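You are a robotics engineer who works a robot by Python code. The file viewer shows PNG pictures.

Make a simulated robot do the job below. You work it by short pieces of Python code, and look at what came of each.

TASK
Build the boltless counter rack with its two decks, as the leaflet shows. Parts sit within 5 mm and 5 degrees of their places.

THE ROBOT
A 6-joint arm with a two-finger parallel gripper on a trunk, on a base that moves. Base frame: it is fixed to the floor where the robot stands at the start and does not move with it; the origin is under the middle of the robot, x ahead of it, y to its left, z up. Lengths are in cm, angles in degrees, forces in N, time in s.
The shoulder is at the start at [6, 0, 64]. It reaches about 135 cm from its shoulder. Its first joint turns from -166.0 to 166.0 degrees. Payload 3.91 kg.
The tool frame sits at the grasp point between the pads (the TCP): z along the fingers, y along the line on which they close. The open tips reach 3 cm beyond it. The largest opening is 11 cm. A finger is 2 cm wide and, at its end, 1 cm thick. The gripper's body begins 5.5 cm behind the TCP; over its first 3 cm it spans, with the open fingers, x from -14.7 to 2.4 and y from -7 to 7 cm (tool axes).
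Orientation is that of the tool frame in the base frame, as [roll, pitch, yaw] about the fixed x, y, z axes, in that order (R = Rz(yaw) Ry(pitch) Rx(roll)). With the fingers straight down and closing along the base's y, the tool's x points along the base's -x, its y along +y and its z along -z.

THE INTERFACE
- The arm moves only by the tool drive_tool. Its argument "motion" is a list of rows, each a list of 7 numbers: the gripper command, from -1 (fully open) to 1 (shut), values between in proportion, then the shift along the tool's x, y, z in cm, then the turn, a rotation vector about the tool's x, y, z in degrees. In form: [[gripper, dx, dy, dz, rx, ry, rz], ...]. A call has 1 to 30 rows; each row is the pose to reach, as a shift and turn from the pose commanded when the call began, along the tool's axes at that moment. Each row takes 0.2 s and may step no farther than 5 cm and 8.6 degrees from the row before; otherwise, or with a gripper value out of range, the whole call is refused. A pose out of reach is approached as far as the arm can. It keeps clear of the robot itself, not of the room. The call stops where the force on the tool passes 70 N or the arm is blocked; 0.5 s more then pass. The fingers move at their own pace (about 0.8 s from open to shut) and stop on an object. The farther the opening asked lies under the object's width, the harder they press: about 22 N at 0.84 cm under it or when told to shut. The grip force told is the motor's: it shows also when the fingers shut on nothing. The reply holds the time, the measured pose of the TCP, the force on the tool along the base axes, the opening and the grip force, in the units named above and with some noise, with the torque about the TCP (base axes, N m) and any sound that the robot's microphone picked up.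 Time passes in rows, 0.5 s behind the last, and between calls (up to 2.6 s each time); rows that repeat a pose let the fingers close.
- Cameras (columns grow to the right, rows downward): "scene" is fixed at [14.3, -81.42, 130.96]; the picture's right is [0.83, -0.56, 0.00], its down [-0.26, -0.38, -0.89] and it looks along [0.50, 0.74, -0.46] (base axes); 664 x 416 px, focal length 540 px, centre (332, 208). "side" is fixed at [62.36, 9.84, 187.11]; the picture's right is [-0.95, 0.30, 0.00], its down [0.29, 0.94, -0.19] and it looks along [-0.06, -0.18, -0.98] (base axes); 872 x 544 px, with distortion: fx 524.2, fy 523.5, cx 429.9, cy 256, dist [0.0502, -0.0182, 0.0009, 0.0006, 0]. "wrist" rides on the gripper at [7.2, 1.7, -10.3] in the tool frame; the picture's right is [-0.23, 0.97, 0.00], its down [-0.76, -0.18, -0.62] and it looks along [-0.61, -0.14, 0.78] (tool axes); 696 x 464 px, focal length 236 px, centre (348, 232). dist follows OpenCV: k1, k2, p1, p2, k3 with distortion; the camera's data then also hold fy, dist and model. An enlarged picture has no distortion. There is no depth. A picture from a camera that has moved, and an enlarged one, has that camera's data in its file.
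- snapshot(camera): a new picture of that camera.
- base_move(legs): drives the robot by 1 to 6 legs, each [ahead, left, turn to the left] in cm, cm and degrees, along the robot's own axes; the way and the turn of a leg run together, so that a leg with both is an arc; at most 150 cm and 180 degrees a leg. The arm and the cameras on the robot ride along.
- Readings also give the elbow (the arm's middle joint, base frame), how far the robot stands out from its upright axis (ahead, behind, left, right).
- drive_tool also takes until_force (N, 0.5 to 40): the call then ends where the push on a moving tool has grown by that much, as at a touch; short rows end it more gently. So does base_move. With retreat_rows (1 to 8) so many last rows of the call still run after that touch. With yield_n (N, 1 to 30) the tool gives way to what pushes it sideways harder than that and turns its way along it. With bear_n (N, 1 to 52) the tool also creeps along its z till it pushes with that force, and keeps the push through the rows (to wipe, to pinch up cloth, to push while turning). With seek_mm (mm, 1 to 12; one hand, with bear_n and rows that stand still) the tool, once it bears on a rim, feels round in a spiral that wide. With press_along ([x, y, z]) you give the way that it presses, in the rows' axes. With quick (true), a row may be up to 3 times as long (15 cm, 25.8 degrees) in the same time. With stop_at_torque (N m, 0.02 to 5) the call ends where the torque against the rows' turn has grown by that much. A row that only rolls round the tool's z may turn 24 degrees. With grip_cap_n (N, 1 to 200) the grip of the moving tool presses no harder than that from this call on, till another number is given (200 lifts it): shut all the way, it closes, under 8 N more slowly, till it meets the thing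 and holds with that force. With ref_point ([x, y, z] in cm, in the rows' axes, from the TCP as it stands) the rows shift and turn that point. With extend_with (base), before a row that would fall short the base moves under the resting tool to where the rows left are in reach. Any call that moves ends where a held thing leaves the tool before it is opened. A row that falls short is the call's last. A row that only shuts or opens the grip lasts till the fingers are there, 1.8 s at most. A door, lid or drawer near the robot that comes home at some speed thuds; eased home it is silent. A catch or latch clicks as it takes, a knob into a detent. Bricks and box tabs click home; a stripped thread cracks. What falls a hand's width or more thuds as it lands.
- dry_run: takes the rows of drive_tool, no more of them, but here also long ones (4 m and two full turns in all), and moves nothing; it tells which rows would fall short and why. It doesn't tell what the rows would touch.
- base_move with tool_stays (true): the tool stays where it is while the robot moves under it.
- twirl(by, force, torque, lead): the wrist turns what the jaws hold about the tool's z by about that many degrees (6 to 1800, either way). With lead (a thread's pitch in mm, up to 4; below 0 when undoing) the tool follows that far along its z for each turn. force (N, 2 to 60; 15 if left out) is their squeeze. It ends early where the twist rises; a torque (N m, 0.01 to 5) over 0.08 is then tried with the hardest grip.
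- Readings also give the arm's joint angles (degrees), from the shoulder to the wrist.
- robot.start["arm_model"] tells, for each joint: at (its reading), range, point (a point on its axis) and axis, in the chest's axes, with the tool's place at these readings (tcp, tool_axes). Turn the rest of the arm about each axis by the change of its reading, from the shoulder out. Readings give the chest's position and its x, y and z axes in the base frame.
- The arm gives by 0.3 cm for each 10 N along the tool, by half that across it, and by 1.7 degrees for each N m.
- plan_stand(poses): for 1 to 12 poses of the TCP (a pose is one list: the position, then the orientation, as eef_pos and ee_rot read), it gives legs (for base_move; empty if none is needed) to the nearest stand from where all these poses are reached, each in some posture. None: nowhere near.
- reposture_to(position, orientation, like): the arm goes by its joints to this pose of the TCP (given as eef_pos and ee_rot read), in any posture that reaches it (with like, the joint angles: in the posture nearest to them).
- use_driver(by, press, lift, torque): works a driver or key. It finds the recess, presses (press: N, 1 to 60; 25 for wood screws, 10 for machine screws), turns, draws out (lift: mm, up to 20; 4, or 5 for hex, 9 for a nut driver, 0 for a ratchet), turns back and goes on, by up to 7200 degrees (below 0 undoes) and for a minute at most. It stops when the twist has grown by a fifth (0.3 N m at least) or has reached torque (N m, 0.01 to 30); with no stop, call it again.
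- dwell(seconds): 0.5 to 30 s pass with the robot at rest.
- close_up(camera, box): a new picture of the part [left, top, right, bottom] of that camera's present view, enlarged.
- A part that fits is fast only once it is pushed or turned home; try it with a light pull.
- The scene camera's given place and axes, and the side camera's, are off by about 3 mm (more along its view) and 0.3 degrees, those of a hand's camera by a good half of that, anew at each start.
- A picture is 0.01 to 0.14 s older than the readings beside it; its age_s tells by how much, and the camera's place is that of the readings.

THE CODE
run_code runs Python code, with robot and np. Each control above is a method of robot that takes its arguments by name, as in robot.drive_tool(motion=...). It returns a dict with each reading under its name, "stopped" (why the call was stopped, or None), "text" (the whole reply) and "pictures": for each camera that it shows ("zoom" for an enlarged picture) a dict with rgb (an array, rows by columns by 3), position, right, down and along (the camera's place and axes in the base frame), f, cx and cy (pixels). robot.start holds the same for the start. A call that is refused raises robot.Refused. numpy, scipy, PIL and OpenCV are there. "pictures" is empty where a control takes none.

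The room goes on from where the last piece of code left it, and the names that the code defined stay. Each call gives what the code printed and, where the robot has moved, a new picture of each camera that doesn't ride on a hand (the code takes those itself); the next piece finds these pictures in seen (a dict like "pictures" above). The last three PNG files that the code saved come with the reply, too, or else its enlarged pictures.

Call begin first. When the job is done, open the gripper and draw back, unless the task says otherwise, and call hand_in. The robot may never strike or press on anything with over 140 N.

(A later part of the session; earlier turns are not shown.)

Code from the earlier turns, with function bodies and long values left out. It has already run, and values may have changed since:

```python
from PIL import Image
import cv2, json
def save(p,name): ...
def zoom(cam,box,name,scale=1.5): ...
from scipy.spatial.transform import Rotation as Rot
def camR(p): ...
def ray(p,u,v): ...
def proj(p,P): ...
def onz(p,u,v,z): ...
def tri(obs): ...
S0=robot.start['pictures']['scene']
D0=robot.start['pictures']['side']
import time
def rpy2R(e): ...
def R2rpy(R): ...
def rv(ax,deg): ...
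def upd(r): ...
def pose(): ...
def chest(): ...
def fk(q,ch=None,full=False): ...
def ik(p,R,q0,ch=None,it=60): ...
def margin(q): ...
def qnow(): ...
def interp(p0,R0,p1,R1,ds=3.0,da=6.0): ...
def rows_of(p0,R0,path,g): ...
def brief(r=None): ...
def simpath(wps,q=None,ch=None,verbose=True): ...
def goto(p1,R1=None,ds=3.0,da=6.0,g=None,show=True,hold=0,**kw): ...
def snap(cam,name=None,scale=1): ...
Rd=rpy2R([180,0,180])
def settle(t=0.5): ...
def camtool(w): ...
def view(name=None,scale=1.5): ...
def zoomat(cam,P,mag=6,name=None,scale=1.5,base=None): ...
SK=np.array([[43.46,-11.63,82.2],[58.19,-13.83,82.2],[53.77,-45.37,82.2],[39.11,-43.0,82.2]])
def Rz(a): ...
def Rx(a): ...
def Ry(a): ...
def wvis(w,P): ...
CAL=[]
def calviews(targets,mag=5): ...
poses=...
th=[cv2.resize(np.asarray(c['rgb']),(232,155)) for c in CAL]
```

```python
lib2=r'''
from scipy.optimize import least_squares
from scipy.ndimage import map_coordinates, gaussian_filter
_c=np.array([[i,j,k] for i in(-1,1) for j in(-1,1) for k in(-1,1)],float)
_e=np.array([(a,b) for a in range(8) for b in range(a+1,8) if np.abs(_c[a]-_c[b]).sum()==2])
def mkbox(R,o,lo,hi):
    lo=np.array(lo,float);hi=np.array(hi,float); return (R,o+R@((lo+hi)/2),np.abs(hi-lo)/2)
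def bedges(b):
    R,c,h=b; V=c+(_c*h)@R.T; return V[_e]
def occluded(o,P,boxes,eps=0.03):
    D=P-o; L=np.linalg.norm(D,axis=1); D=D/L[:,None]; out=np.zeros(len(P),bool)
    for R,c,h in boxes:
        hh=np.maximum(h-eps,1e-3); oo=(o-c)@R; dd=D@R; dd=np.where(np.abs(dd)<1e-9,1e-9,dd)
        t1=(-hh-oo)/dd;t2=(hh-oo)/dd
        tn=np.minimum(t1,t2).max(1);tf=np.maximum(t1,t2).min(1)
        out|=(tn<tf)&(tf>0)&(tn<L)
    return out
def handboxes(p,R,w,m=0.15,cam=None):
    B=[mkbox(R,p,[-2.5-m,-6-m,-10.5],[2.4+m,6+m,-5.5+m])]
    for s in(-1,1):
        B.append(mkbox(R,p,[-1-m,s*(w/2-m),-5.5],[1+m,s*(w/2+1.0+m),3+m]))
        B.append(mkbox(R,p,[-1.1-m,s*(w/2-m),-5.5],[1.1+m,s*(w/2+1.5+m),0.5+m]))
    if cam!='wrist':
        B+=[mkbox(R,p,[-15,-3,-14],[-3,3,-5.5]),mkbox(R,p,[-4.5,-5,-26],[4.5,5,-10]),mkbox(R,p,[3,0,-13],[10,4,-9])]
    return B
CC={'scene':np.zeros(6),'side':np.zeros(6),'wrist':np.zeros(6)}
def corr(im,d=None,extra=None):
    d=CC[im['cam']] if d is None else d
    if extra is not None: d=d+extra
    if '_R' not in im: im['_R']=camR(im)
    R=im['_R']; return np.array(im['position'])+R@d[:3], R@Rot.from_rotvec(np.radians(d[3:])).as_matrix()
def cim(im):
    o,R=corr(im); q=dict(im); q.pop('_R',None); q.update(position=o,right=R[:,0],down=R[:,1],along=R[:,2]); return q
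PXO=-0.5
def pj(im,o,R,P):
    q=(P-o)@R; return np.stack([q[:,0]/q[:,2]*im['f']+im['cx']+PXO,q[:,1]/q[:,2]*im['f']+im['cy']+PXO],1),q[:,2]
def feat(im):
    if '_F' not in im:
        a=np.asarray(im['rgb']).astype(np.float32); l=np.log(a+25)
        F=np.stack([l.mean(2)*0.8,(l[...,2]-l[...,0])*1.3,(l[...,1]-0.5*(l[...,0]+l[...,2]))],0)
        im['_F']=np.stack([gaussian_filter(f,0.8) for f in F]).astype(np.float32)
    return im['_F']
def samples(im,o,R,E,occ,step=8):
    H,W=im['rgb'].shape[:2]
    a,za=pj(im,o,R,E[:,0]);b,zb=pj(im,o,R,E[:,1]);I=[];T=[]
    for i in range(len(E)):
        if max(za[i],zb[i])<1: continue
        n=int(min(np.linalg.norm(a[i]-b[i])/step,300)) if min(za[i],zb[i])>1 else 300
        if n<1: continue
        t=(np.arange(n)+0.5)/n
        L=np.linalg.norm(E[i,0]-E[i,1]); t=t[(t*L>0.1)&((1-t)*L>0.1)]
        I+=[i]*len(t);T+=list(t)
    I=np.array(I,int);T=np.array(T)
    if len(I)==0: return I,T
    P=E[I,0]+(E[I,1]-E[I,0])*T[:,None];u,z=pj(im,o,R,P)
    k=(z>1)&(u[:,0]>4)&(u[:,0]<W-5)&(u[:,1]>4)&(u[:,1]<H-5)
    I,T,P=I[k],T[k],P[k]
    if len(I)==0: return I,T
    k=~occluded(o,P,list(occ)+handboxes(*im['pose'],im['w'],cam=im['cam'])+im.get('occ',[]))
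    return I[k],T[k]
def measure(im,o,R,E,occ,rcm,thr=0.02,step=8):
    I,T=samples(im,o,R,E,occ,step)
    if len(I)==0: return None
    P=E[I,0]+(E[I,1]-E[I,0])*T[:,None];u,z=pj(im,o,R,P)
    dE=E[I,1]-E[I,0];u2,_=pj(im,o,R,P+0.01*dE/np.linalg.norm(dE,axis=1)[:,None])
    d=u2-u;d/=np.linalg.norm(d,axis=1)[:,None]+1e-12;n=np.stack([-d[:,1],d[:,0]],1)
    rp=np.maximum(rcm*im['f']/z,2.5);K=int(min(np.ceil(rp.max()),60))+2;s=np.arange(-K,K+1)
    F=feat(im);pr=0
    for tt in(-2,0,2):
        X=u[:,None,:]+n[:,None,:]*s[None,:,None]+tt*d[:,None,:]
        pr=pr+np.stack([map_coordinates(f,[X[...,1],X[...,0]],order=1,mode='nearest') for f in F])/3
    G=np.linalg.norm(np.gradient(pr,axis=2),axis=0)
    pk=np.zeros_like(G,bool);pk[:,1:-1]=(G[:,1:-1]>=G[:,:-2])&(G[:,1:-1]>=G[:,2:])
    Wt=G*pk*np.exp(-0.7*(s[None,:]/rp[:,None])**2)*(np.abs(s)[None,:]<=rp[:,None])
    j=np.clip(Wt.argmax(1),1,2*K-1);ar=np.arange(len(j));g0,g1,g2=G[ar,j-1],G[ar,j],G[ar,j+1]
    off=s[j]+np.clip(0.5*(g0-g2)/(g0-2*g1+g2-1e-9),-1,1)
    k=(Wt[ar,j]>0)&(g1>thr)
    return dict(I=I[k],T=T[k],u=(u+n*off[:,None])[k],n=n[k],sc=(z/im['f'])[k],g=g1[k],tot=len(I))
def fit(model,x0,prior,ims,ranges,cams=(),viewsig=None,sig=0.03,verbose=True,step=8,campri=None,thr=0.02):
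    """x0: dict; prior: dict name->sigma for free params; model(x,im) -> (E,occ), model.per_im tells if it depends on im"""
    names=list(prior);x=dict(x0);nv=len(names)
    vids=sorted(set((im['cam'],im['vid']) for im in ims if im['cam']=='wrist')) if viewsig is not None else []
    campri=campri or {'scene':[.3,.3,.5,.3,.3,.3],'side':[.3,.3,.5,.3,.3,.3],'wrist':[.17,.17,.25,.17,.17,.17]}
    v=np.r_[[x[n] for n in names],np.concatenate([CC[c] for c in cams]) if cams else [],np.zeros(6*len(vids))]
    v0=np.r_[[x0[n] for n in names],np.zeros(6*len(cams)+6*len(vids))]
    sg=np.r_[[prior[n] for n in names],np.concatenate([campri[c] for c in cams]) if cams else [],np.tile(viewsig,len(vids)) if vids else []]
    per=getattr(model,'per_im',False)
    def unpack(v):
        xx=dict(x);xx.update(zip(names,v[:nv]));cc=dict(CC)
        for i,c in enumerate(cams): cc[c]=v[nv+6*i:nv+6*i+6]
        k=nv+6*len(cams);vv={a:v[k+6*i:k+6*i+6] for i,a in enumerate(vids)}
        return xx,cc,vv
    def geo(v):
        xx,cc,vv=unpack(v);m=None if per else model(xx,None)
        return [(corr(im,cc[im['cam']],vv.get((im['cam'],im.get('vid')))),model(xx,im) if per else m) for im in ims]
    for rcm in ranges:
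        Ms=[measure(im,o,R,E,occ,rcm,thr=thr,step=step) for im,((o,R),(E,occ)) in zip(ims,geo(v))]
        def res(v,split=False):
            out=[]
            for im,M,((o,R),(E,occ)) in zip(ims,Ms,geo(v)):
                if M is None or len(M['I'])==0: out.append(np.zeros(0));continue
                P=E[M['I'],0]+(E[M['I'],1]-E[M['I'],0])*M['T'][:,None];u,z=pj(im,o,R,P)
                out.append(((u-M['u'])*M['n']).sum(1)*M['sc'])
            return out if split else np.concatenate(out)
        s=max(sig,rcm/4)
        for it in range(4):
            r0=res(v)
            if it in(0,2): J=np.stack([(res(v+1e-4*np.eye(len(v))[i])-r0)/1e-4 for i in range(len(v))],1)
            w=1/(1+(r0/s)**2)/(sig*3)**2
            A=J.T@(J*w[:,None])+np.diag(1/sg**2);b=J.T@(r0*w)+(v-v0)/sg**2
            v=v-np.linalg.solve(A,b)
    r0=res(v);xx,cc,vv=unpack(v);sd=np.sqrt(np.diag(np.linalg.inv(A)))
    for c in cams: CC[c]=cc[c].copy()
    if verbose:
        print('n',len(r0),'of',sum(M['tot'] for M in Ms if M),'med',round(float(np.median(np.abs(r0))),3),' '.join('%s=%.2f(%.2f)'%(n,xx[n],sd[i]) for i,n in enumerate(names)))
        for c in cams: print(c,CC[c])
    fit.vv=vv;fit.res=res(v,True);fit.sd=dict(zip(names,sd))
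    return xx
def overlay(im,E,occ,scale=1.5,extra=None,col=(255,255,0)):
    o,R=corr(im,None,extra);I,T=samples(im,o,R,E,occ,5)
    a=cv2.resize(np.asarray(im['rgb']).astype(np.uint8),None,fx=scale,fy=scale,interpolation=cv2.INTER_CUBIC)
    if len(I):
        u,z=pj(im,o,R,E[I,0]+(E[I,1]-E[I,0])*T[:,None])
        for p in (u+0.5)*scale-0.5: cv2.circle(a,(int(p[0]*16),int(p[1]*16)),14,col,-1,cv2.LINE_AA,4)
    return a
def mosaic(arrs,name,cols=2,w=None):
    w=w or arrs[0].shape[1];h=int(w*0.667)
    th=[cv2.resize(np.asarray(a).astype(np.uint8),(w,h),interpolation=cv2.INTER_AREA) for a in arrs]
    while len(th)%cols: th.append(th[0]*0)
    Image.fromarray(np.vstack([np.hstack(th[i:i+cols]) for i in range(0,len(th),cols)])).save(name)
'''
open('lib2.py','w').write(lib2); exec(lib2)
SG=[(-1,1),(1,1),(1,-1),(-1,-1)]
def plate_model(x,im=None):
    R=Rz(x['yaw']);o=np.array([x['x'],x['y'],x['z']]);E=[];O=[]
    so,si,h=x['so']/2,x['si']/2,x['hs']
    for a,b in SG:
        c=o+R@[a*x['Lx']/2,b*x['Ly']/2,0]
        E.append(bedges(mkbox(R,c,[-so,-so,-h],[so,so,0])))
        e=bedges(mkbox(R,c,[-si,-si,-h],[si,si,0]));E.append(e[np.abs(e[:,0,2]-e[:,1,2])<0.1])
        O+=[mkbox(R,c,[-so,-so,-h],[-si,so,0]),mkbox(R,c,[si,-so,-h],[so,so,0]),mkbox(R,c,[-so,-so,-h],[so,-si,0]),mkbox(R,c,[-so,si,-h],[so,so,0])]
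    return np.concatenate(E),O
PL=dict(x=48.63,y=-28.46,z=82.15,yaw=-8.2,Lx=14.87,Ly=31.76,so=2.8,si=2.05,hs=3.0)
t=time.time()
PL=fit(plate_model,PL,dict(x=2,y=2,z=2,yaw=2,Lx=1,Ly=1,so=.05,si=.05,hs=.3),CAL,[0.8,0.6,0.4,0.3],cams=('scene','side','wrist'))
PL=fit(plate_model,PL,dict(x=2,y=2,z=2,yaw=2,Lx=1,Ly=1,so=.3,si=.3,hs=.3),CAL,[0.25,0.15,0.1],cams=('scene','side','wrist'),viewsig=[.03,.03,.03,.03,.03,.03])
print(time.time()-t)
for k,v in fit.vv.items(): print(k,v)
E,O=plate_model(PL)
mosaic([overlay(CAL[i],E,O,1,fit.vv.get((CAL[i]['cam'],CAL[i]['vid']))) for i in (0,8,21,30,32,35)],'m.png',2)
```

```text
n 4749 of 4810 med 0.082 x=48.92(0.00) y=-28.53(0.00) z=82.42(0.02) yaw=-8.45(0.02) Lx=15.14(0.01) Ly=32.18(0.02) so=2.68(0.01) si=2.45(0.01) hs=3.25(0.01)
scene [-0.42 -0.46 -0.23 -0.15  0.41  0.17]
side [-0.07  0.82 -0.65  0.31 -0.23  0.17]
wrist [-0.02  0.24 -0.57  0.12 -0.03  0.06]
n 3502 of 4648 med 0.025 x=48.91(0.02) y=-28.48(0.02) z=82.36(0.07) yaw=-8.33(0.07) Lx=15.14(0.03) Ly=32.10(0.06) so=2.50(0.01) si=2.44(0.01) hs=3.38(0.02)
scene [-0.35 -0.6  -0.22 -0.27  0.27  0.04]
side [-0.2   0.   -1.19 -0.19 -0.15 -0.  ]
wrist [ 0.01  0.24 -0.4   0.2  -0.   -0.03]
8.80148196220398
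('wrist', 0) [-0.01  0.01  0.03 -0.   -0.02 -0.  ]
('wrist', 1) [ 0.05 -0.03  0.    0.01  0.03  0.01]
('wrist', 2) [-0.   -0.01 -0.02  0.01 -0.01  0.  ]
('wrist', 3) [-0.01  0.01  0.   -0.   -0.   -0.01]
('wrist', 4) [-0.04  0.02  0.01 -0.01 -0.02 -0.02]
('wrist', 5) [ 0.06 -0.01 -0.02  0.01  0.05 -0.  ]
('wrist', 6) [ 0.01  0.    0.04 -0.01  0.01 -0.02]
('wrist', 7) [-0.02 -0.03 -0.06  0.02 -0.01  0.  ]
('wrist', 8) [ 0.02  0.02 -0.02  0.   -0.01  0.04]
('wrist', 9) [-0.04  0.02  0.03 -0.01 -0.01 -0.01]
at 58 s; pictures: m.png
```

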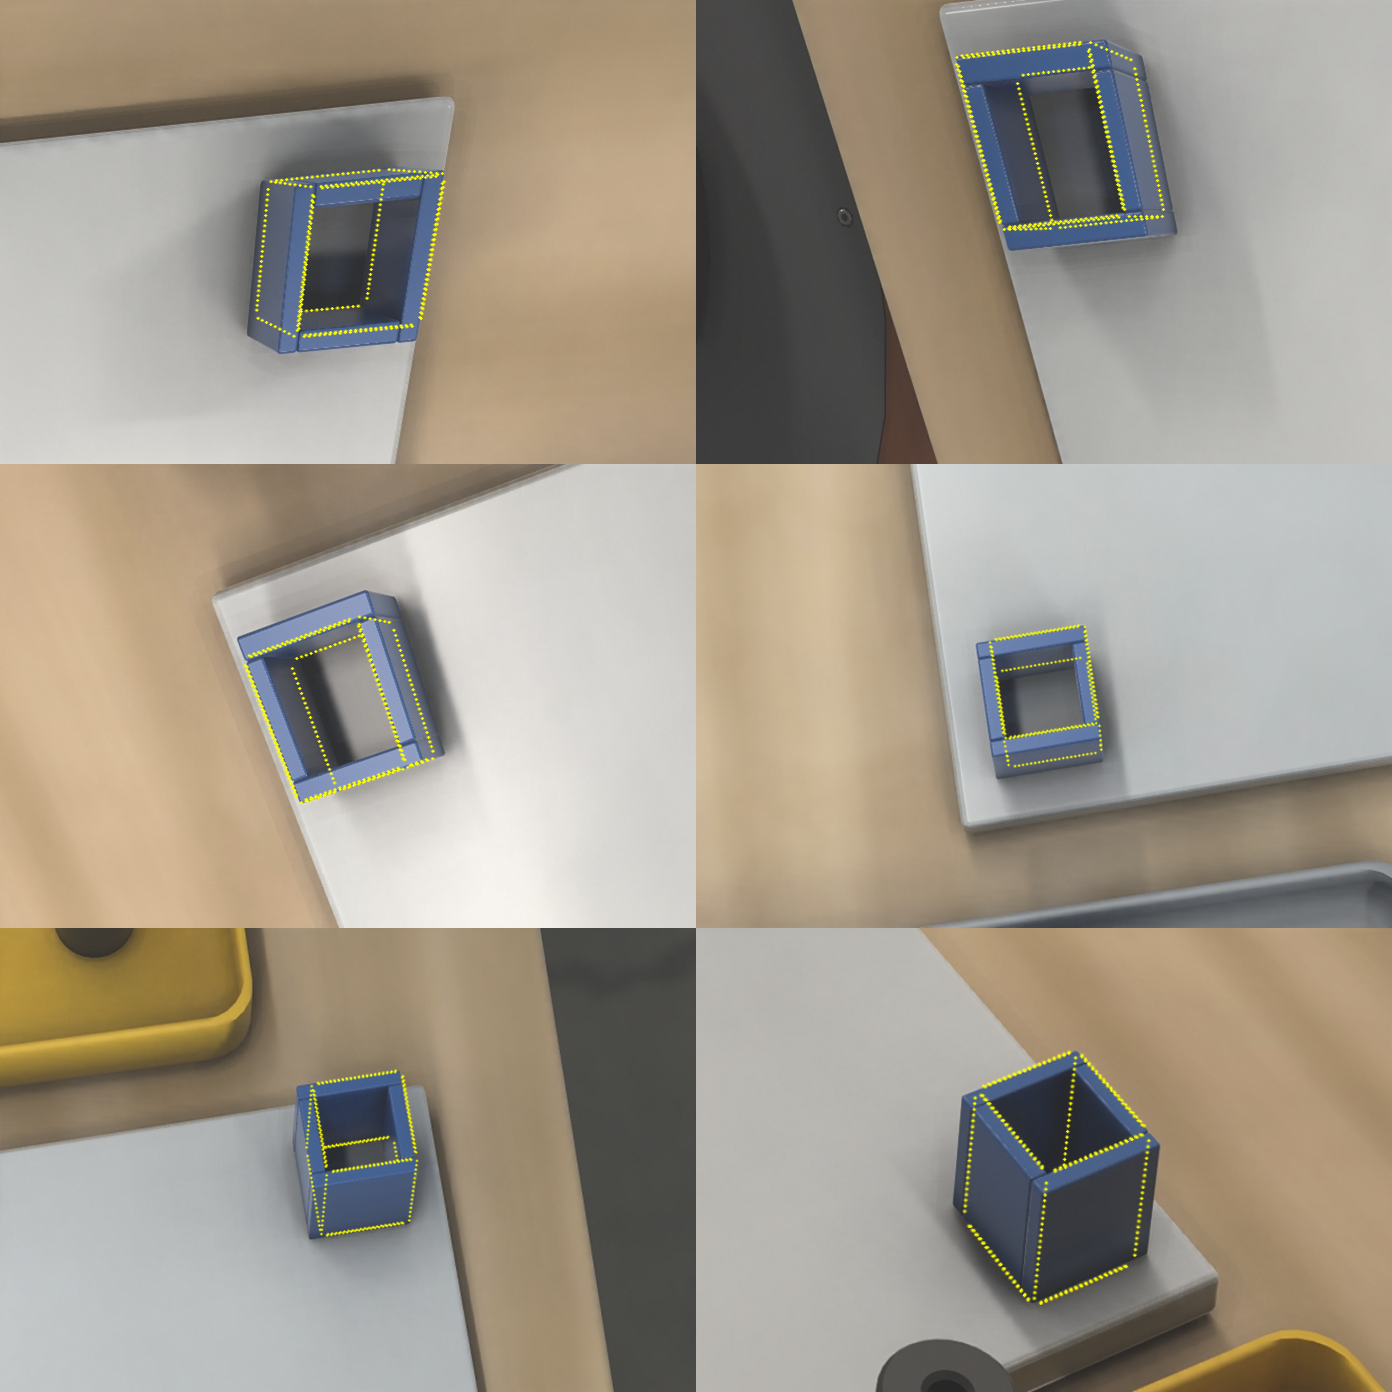

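```python
from scipy.ndimage import binary_fill_holes, label
def bluemask(im):
    a=np.asarray(im['rgb']).astype(float); return gaussian_filter(np.log((a[...,2]+10)/(a[...,0]+10)),1)>0.28
def sil_edges(b,o):
    R,c,h=b;V=c+(_c*h)@R.T;oo=(o-c)@R;out=[]
    for a,bb in _e:
        ax=[k for k in range(3) if _c[a,k]==_c[bb,k]]
        f=[_c[a,k]*oo[k]>h[k] for k in ax]
        out.append(f[0]!=f[1])
    return V[_e][np.array(out)]
SIL=[]
for c in CAL:
    m=binary_fill_holes(bluemask(c)); d=dict(c); d['_F']=gaussian_filter(m.astype(np.float32),1)[None]; SIL.append(d)
def pm_sil(x,im):
    R=Rz(x['yaw']);o=np.array([x['x'],x['y'],x['z']]);so,h=x['so']/2,x['hs']
    B=[mkbox(R,o+R@[a*x['Lx']/2,b*x['Ly']/2,0],[-so,-so,-h],[so,so,0]) for a,b in SG]
    if '_k' not in im:
        im['_k']=int(np.argmin([np.linalg.norm(proj(im,b[1])[0]-[340,230]) for b in B]))
        b=B[im['_k']];Es=sil_edges(b,im['position']);Ea=bedges(b)
        im['_m']=np.array([any(np.allclose(e,f) for f in Es) for e in Ea])
    return bedges(B[im['_k']])[im['_m']],[]
pm_sil.per_im=True
for k in CC: CC[k]=np.zeros(6)
PL=dict(x=48.63,y=-28.46,z=82.15,yaw=-8.2,Lx=14.87,Ly=31.76,so=2.85,si=2.05,hs=3.1)
PL=fit(pm_sil,PL,dict(x=2,y=2,z=2,yaw=2,Lx=1,Ly=1),SIL,[1.0,0.6,0.3],cams=('scene','side','wrist'))
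PL=fit(plate_model,PL,dict(x=2,y=2,z=2,yaw=2,Lx=1,Ly=1,so=.3,si=.3,hs=.3),CAL,[0.15,0.12,0.1],cams=('scene','side','wrist'),viewsig=[.03,.03,.03,.03,.03,.03])
for k,v in fit.vv.items(): print(k,v)
E,O=plate_model(PL)
mosaic([overlay(CAL[i],E,O,1,fit.vv.get((CAL[i]['cam'],CAL[i]['vid']))) for i in (0,8,21,30,32,35)],'m.png',2)
```

```text
n 1607 of 2001 med 0.048 x=48.88(0.01) y=-28.59(0.01) z=82.03(0.03) yaw=-8.29(0.04) Lx=15.25(0.01) Ly=32.56(0.02)
scene [ 0.11 -0.38 -0.71 -0.17  0.07  0.17]
side [ 0.09  0.24 -1.85 -0.07 -0.22 -0.03]
wrist [-0.01  0.35 -0.79  0.34  0.02 -0.11]
n 4505 of 4530 med 0.008 x=48.92(0.02) y=-28.58(0.02) z=82.04(0.07) yaw=-8.23(0.07) Lx=15.06(0.03) Ly=32.14(0.06) so=2.85(0.01) si=2.08(0.01) hs=2.74(0.01)
scene [ 0.09 -0.16  0.24 -0.13  0.07  0.08]
side [-0.11  0.16 -0.6   0.02 -0.1  -0.12]
wrist [ 0.02  0.15 -0.47  0.09 -0.04 -0.15]
('wrist', 0) [-0.01  0.   -0.03 -0.   -0.03  0.01]
('wrist', 1) [ 0.03 -0.03  0.02  0.01  0.01  0.03]
('wrist', 2) [-0.05  0.02 -0.01 -0.01 -0.03 -0.01]
('wrist', 3) [-0.02  0.01  0.   -0.01 -0.01  0.  ]
('wrist', 4) [ 0.05  0.01  0.02 -0.01  0.03 -0.  ]
('wrist', 5) [ 0.05 -0.01  0.01  0.01  0.04  0.01]
('wrist', 6) [-0.03 -0.03 -0.01  0.02 -0.01 -0.04]
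('wrist', 7) [-0.06  0.04  0.02 -0.02 -0.02 -0.03]
('wrist', 8) [ 0.03  0.01 -0.08  0.01  0.    0.03]
('wrist', 9) [ 0.01 -0.02  0.02  0.01  0.02 -0.01]
at 58 s; pictures: m.png
```

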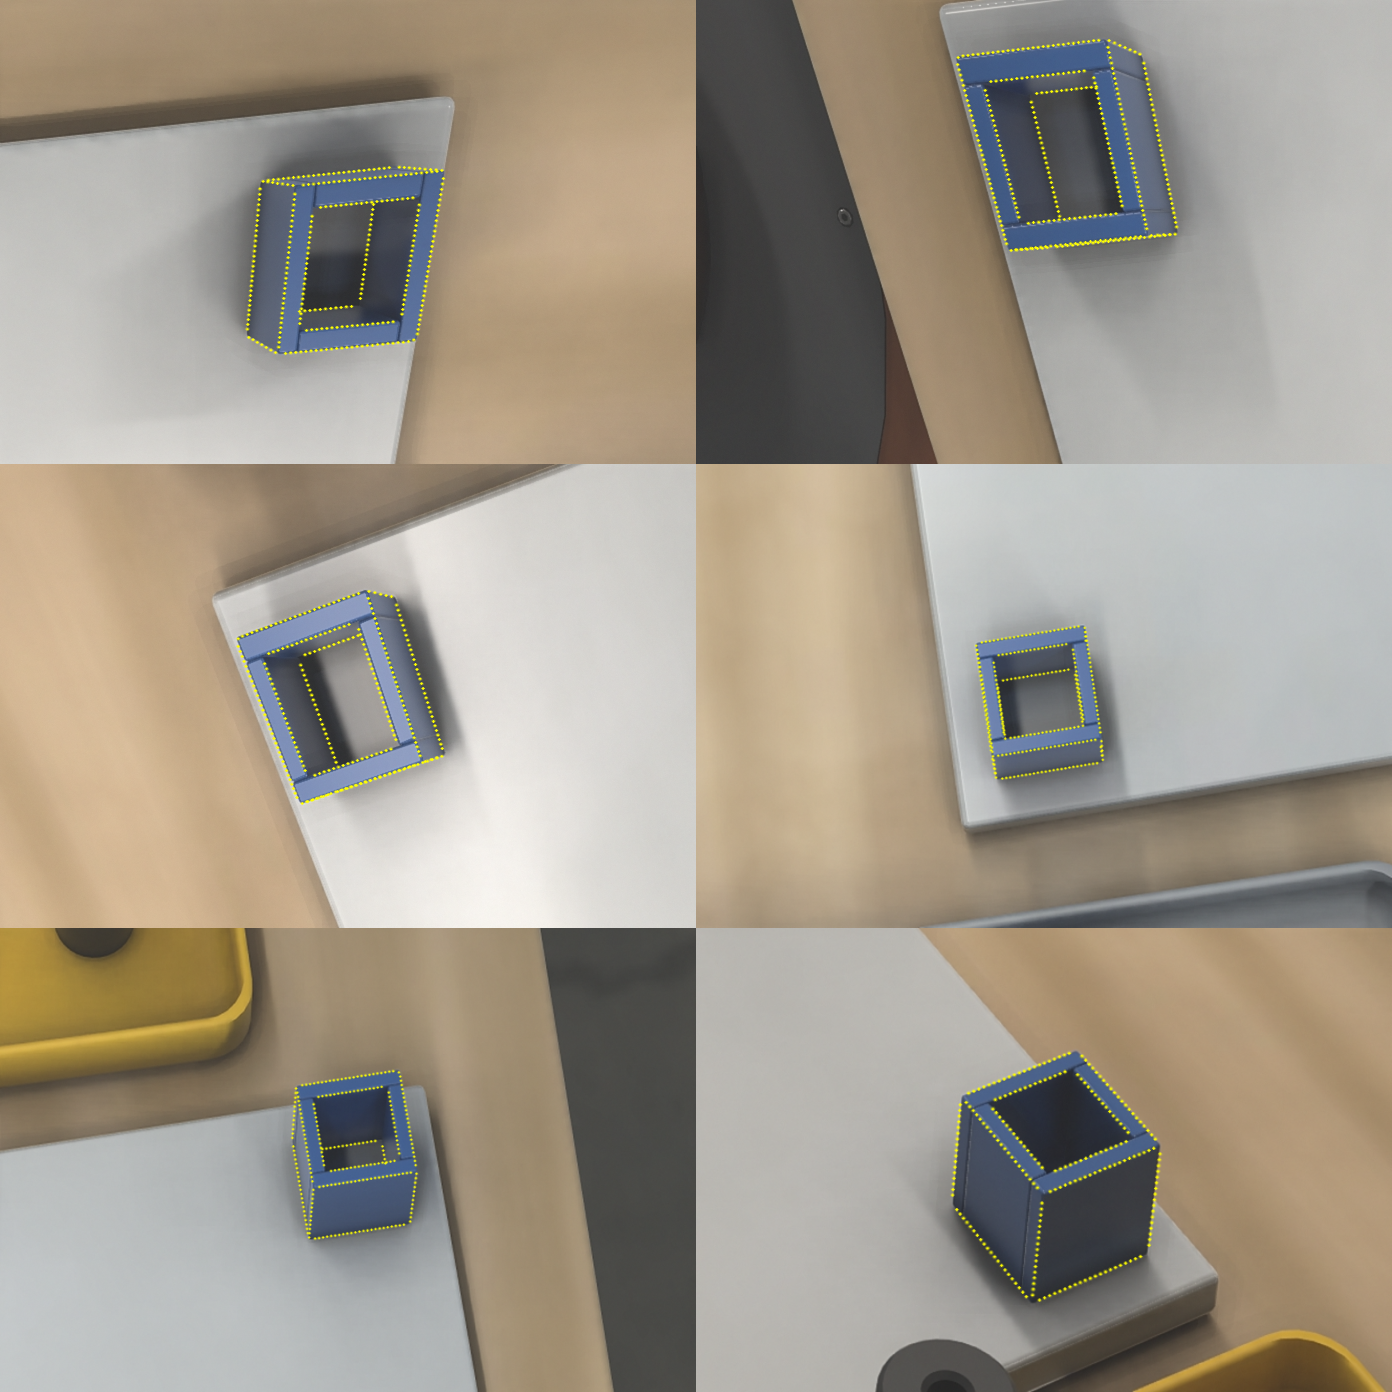

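```python
S0=dict(S0,cam='scene');D0=dict(D0,cam='side')
TR=[]
for cam,P,mag in [('side',[63,-2,81],7),('side',[78,-4,81],7),('side',[64,6,81],7),('side',[80,4,81],7),('side',[64,15,82],6),('side',[82,12,82],6),('side',[66,25,82],6),('side',[84,22,82],6),('scene',[63,0,82],6),('scene',[78,-2,82],6),('scene',[80,14,84],5),('scene',[56,15,86],4)]:
    z=zoomat(cam,P,mag); z['vid']=-1; TR.append(z)
YAW=-8.8
Rt=Rz(YAW)
goto([70,2,102],Rt@Rd); settle()
w=snap('wrist','w1.png',1.5)
goto([72,24,102],Rt@Rz(-90)@Rd); settle()
w=snap('wrist','w2.png',1.5)
```

```text
pos [70.05, 2.1, 101.99] rot [179.9, 0.1, 171.7] F [-0.9, 0.6, 0.0] M [-0.02, 0.0, 0.01] w 11.01 gf 0.0 q [-1.8, 4.1, 0.0, 90.8, 0.0, 84.9, 10.2] stop None
    joints allow a turn about the tool's z of: [160.0, -180.0]
pos [72.37, 23.62, 101.88] rot [179.9, 0.3, 81.1] F [-0.1, -0.5, 0.5] M [0.0, 0.0, -0.01] w 11.01 gf 0.1 q [-19.9, 10.2, 0.0, 83.4, -0.4, 86.3, 118.8] stop None
    joints allow a turn about the tool's z of: [50.0, -290.0]
at 66 s; pictures: scene, side, w1.png, w2.png
```

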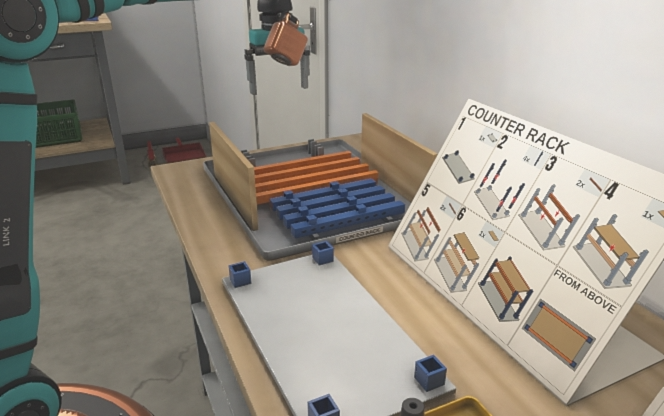

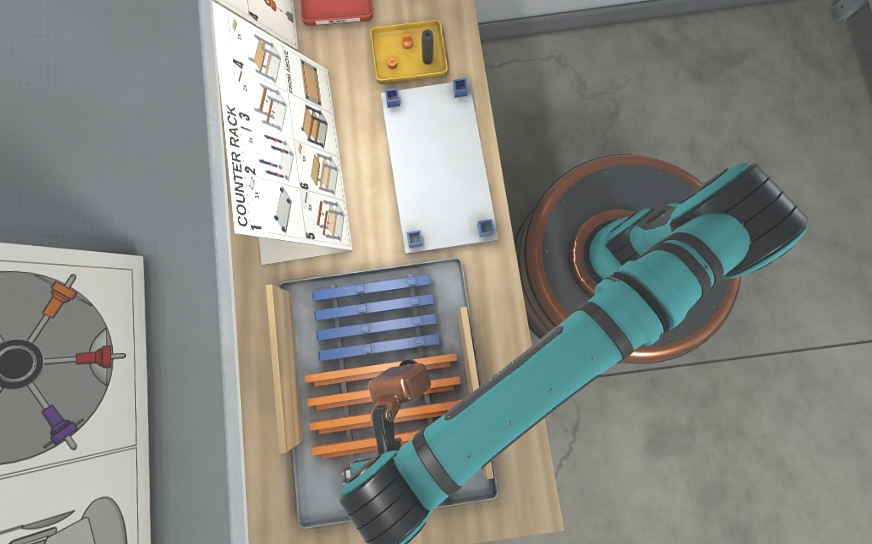

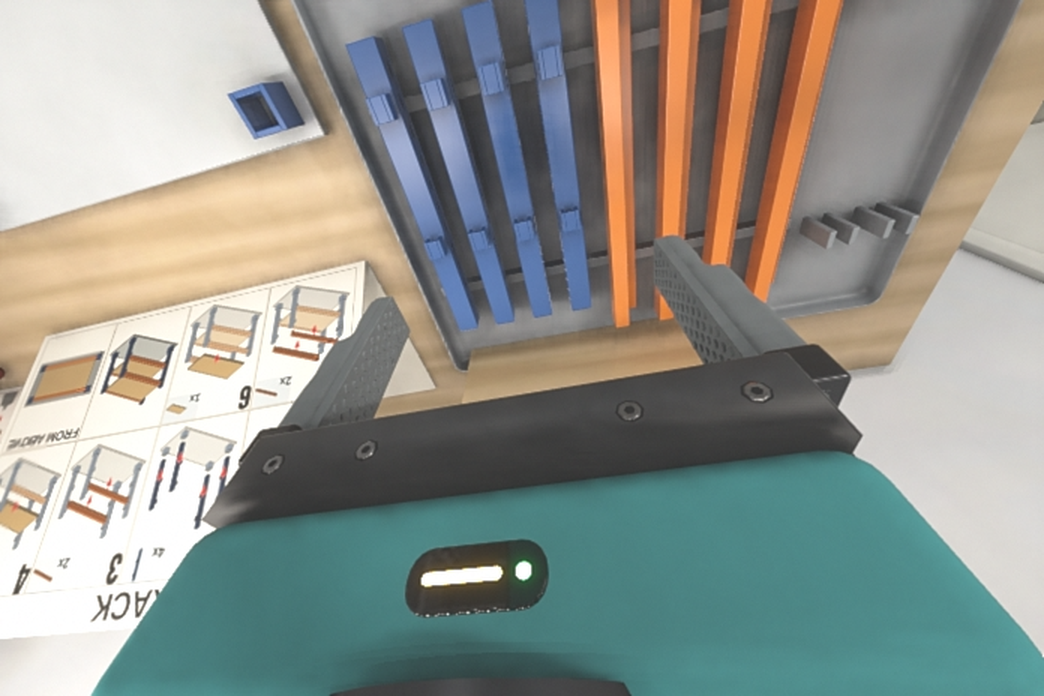

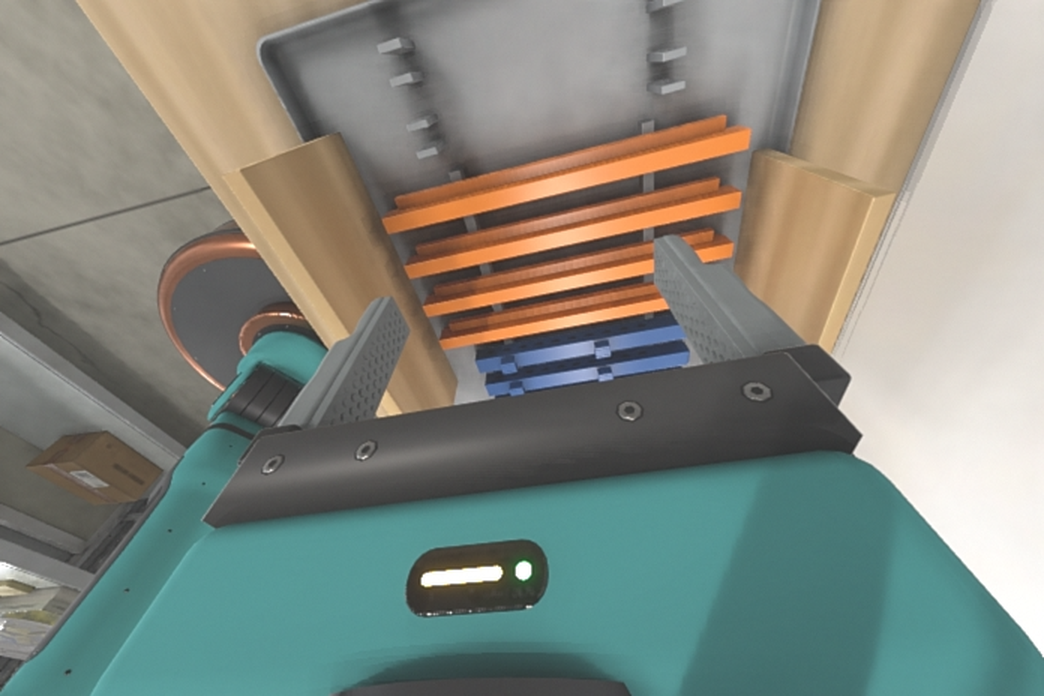

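```python
VID=[100]
def wviews(targets,mag=4,store=None,names=None):
    settle(); w=snap('wrist'); VID[0]+=1; out=[]
    for i,P in enumerate(targets):
        q=(np.array(P)-w['position'])@camR(w)
        if q[2]<1: continue
        z=zoomat('wrist',P,mag,names[i] if names else None,base=w); z['vid']=VID[0]; out.append(z)
    if store is not None: store+=out
    return out
wviews([[62,24,82],[86,20,82],[58,30,88],[90,17,88]],3,TR)
goto([75,36,92],Rt@Rz(-90)@Rd@Ry(-35))
o=wviews([[62,26.5,81],[89,22,81]],6,TR,['z1.png','z2.png'])
w=snap('wrist','w2.png',1.5)
```

```text
pos [75.0, 36.14, 92.17] rot [-179.9, 34.9, 81.0] F [0.4, 0.1, 0.2] M [-0.05, 0.0, 0.0] w 11.01 gf 0.0 q [-34.0, 26.2, 0.0, 74.6, -25.4, 103.2, 132.6] stop None
    joints allow a turn about the tool's z of: [20.0, -290.0]
at 69 s; pictures: scene, side, z1.png, z2.png, w2.png
```

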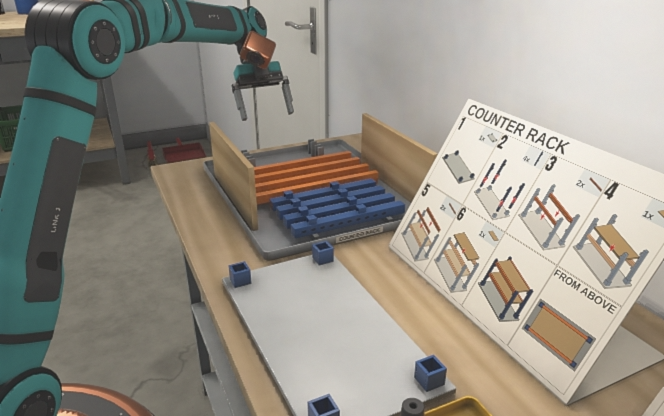

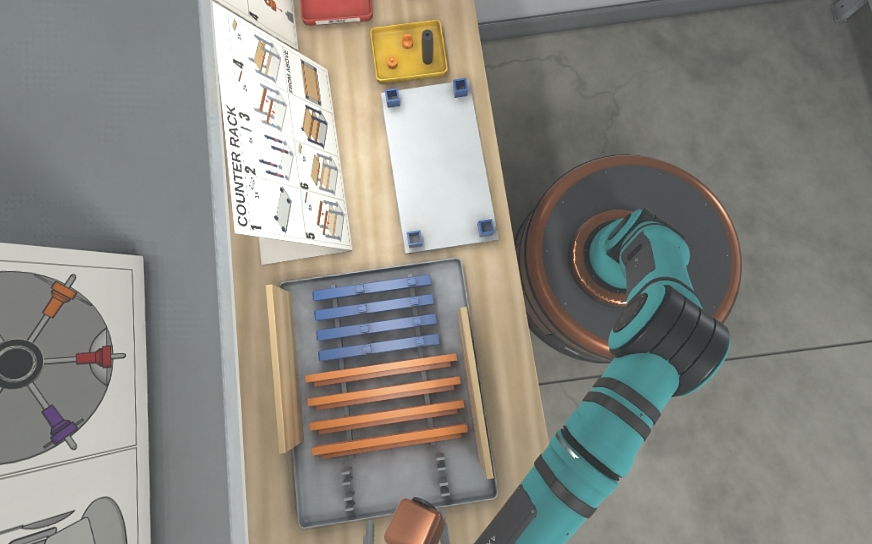

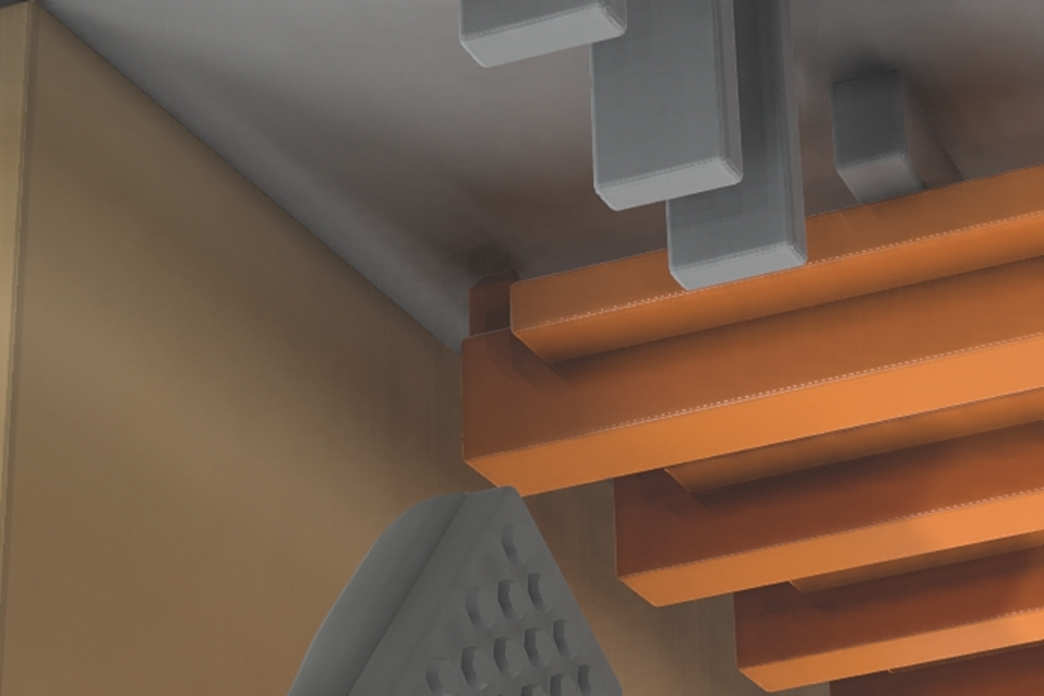

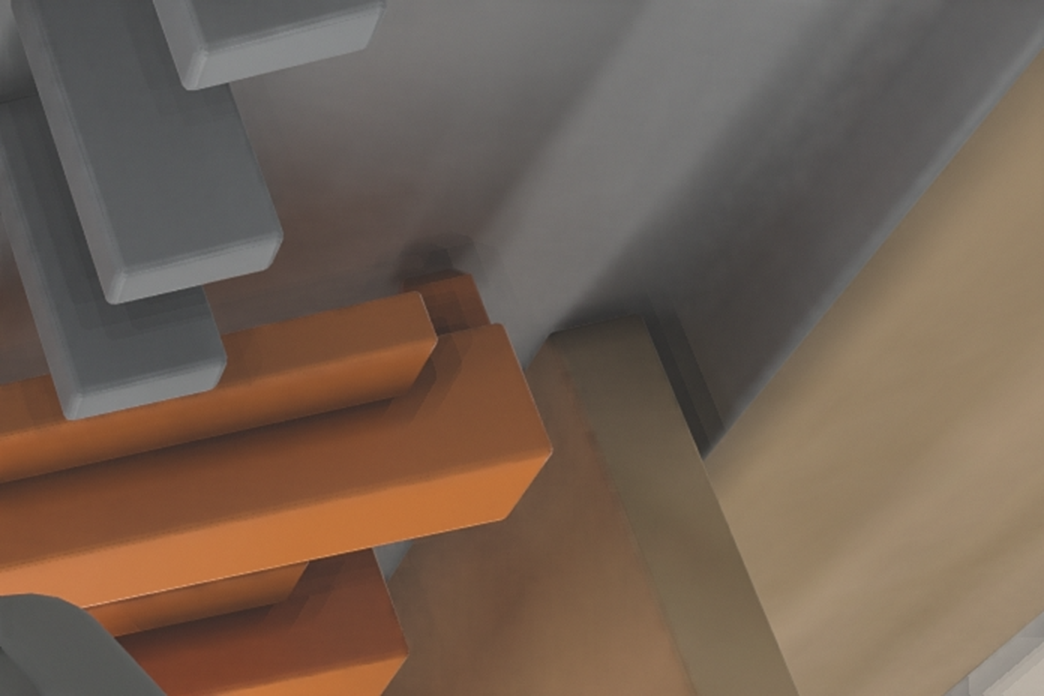

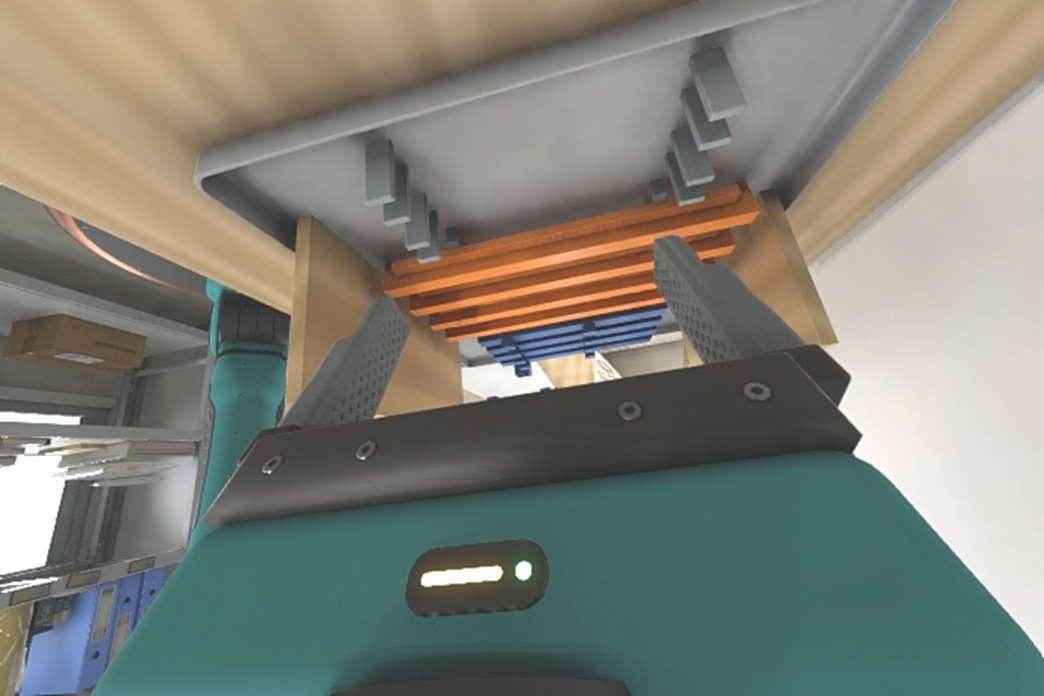

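```python
Sc=cim(S0);Dc=cim(D0)
# scene zoom [255,160,415,260] x8.3 ; side zoom [290,265,470,378] x7.267
s1=lambda u,v:(Sc,255+u/8.3,160+v/8.3+(-0.1))
d1=lambda u,v:(Dc,290+u/7.267,265+v/7.267+0.3)
for n,a,b in [('p1 top near R',s1(331,573),d1(1014,70)),('p1 top near L',s1(298,537),d1(1023,139)),('p1 top far R',s1(1248,368),d1(165,189)),('p4 top near L',s1(122,323),d1(1084,568)),('pk up R',s1(456,494),d1(908,87)),('pk up R far',s1(514,484),d1(851,94)),('pk lo',s1(865,405),d1(532,141)),('b1 far R',s1(1024,106),d1(114,796))]:
    print(n,tri([a,b]))
d2=lambda u,v:(Dc,270+u/5.45,345+v/5.45)
for uv in [(1015,51),(1019,88),(191,170),(194,207),(1032,176),(204,297),(1053,304),(216,430),(1072,434),(229,562),(1076,475),(231,601)]:
    print(uv,onz(*d2(*uv),82.7))
mosaic([t['rgb'] for t in TR[:12]],'m.png',3,460)
```

```text
p1 top near R (array([57.99, -5.42, 81.86]), [0.0, 0.0])
p1 top near L (array([58.3 , -3.47, 81.79]), [0.02, 0.02])
p1 top far R (array([81.59, -9.24, 81.83]), [0.02, 0.02])
p4 top near L (array([60.21,  8.33, 81.87]), [0.03, 0.03])
pk up R (array([61.05, -5.69, 83.04]), [0.07, 0.07])
pk up R far (array([62.54, -5.94, 82.96]), [0.01, 0.01])
pk lo (array([71.38, -7.32, 82.97]), [0.02, 0.02])
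b1 far R (array([87.07,  6.29, 81.84]), [0.03, 0.03])
(1015, 51) [57.68 11.33 82.7 ]
(1019, 88) [57.94 12.61 82.7 ]
(191, 170) [87.02  6.55 82.7 ]
(194, 207) [87.24  7.82 82.7 ]
(1032, 176) [58.44 15.67 82.7 ]
(204, 297) [87.67 10.92 82.7 ]
(1053, 304) [59.08 20.07 82.7 ]
(216, 430) [88.38 15.38 82.7 ]
(1072, 434) [59.8  24.43 82.7 ]
(229, 562) [89.03 19.74 82.7 ]
(1076, 475) [60.09 25.76 82.7 ]
(231, 601) [89.28 20.99 82.7 ]
at 69 s; pictures: m.png
```

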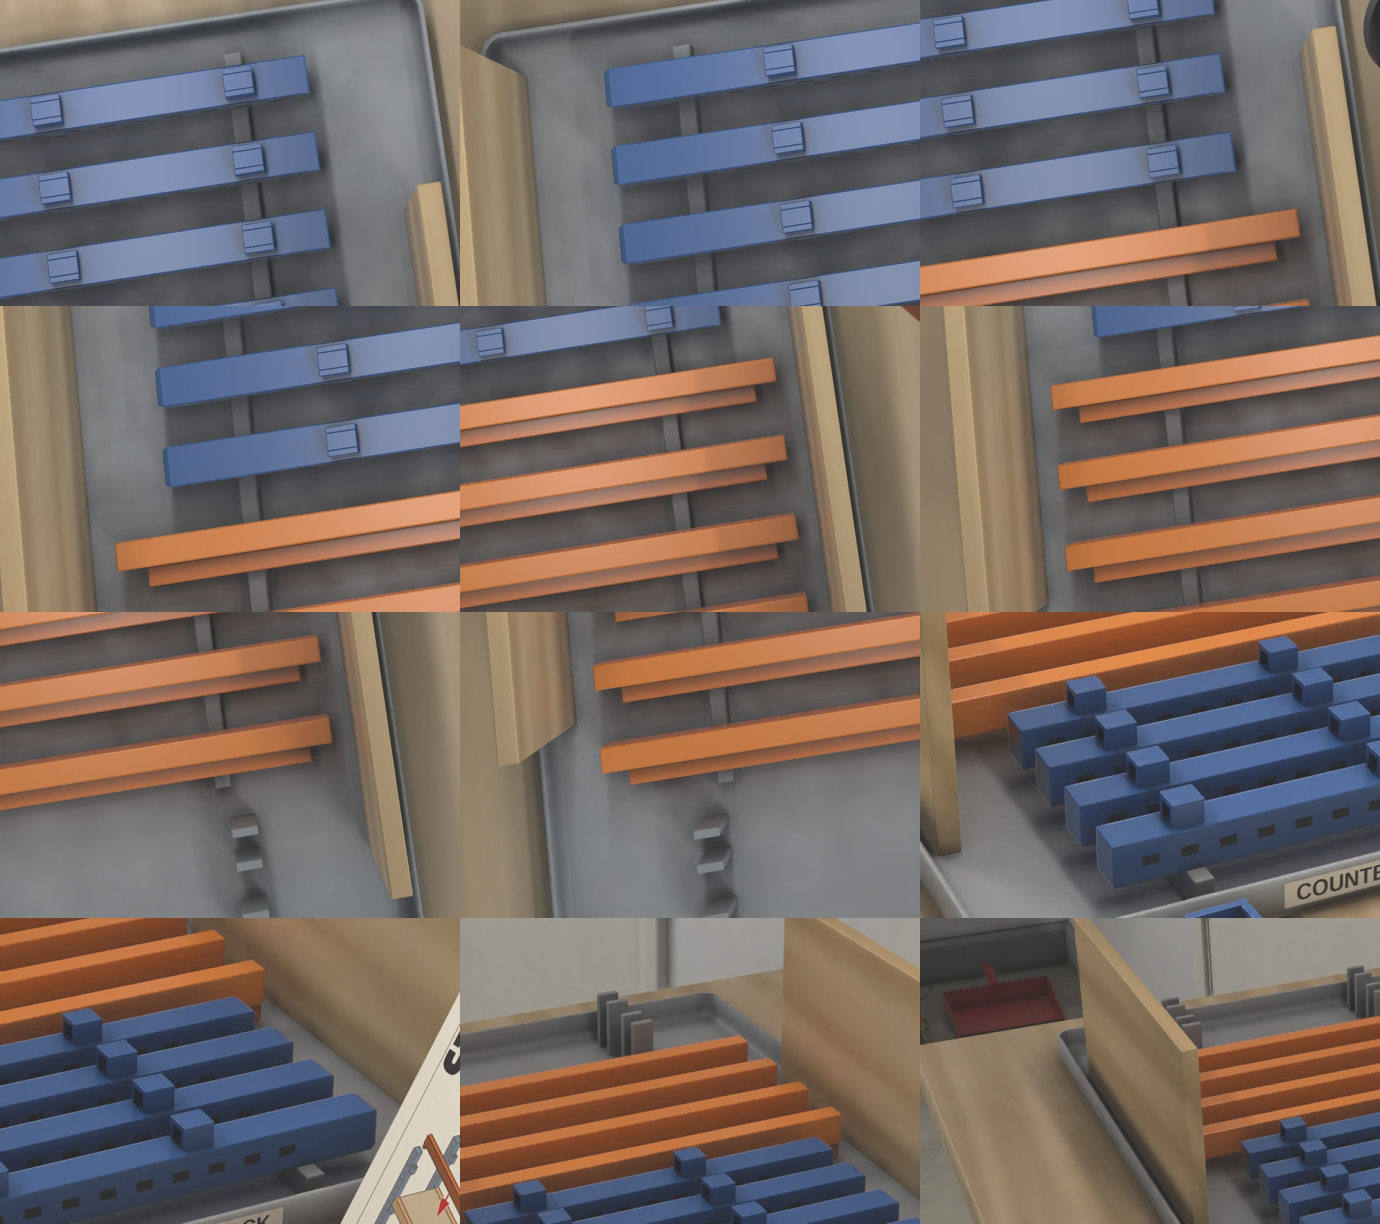

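```python
def post_boxes(R,o,d):
    a=d['a']/2;L=d['L'];B=[mkbox(R,o,[-a,-a,d['ch']],[a,a,L])];E=[bedges(B[0])]
    for t in (d['t1'],d['t2']):
        w=d['pw']/2;wi=d['pwi']/2;z1=L-t;z0=z1-d['ph']
        E.append(bedges(mkbox(R,o,[-w,a,z0],[w,a+d['po'],z1])))
        e=bedges(mkbox(R,o,[-wi,a,z1-0.01],[wi,a+d['poi'],z1]));E.append(e[[i for i in range(12) if _c[_e[i,0],2]>0 and _c[_e[i,1],2]>0]])
        B.append(mkbox(R,o,[-w,a,z0],[w,a+d['po'],z1]))
    return np.concatenate(E),B
def beam_boxes(R,o,d):
    L=d['bL']/2;t=d['bt']/2;h=d['bh']
    B=[mkbox(R,o,[-L,-t,-h],[L,t,0]),mkbox(R,o,[-L+d['le'],t,-d['lz']-d['lh']],[L-d['le'],t+d['lw'],-d['lz']])]
    for s in(-1,1): B.append(mkbox(R,o,[s*(L-d['te']),-d['tw']/2,-h-d['th']],[s*(L-d['te']-d['tl']),d['tw']/2,-h]))
    return np.concatenate([bedges(b) for b in B]),B
def deck_boxes(R,o,d):
    B=[mkbox(R,o,[-d['dL']/2,-d['dW']/2,-d['dT']/2],[d['dL']/2,d['dW']/2,d['dT']/2])]; return bedges(B[0]),B
RLIE=np.array([[0,-1,0],[0,0,1],[-1,0,0]],float).T
def tray_parts(x):
    P={}
    for i in range(4):
        R=Rz(x['pyaw%d'%i]);P['p%d'%i]=(R@RLIE,np.array([x['px%d'%i],x['py%d'%i],x['pz']])+R@[x['L']/2,0,0],post_boxes)
        P['b%d'%i]=(Rz(x['byaw%d'%i]),np.array([x['bx%d'%i],x['by%d'%i],x['bz']]),beam_boxes)
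    for i in range(2):
        P['d%d'%i]=(Rz(x['dyaw%d'%i]+90)@Rx(90),np.array([x['dx%d'%i],x['dy%d'%i],x['dz']-x['dW']/2]),deck_boxes)
    return P
GONE=set()
def tray_model(x,im=None):
    E=[];O=[]
    for k,(R,o,f) in tray_parts(x).items():
        if k in GONE: continue
        e,b=f(R,o,x);E.append(e);O+=b
    return np.concatenate(E),O
T=dict(a=2.0,L=24.2,ch=0.3,t1=3.05,t2=13.5,pw=1.6,pwi=1.0,ph=1.5,po=1.2,poi=0.9,pz=80.83,
 bL=29.9,bt=1.3,bh=2.0,le=1.6,lz=1.2,lh=0.8,lw=0.9,te=0.1,tw=0.8,tl=0.8,th=1.1,bz=81.85,dL=29.4,dW=13.4,dT=1.2,dz=91.9)
ty=-9.15;u_=Rz(ty)[:,0];v_=Rz(ty)[:,1]
for i in range(4):
    c=np.array([58.15,-4.44,0])+u_*12.1+v_*3.99*i;T['px%d'%i],T['py%d'%i],T['pyaw%d'%i]=c[0],c[1],ty
for i,(a,b) in enumerate([((1015,51),(194,207)),((1032,176),(207,335)),((1053,304),(219,467)),((1072,434),(231,601))]):
    c=(onz(*d2(*a),81.85)+onz(*d2(*b),81.85))/2;T['bx%d'%i],T['by%d'%i],T['byaw%d'%i]=c[0],c[1],ty
d3=lambda u,v:(Dc,(250+520)/2+(u-654)/2.779,250+v/2.779)
for i,(a,b) in enumerate([((874,161),(948,637)),((328,97),(368,566))]):
    A,B=onz(*d3(*a),91.9),onz(*d3(*b),91.9);print(A,B,np.linalg.norm(A-B));c=(A+B)/2
    T['dx%d'%i],T['dy%d'%i],T['dyaw%d'%i]=c[0],c[1],np.degrees(np.arctan2(*(B-A)[[1,0]]))-90
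E,O=tray_model(T)
mosaic([overlay(TR[i],E,O,1) for i in (0,7,8,11,16,17)],'m.png',2,696)
```

```text
[54.19  3.74 91.9 ] [58.86 32.77 91.9 ] 29.40687482827798
[ 87.3  -10.98  91.9 ] [91.82 18.21 91.9 ] 29.544606809902472
at 69 s; pictures: m.png
```

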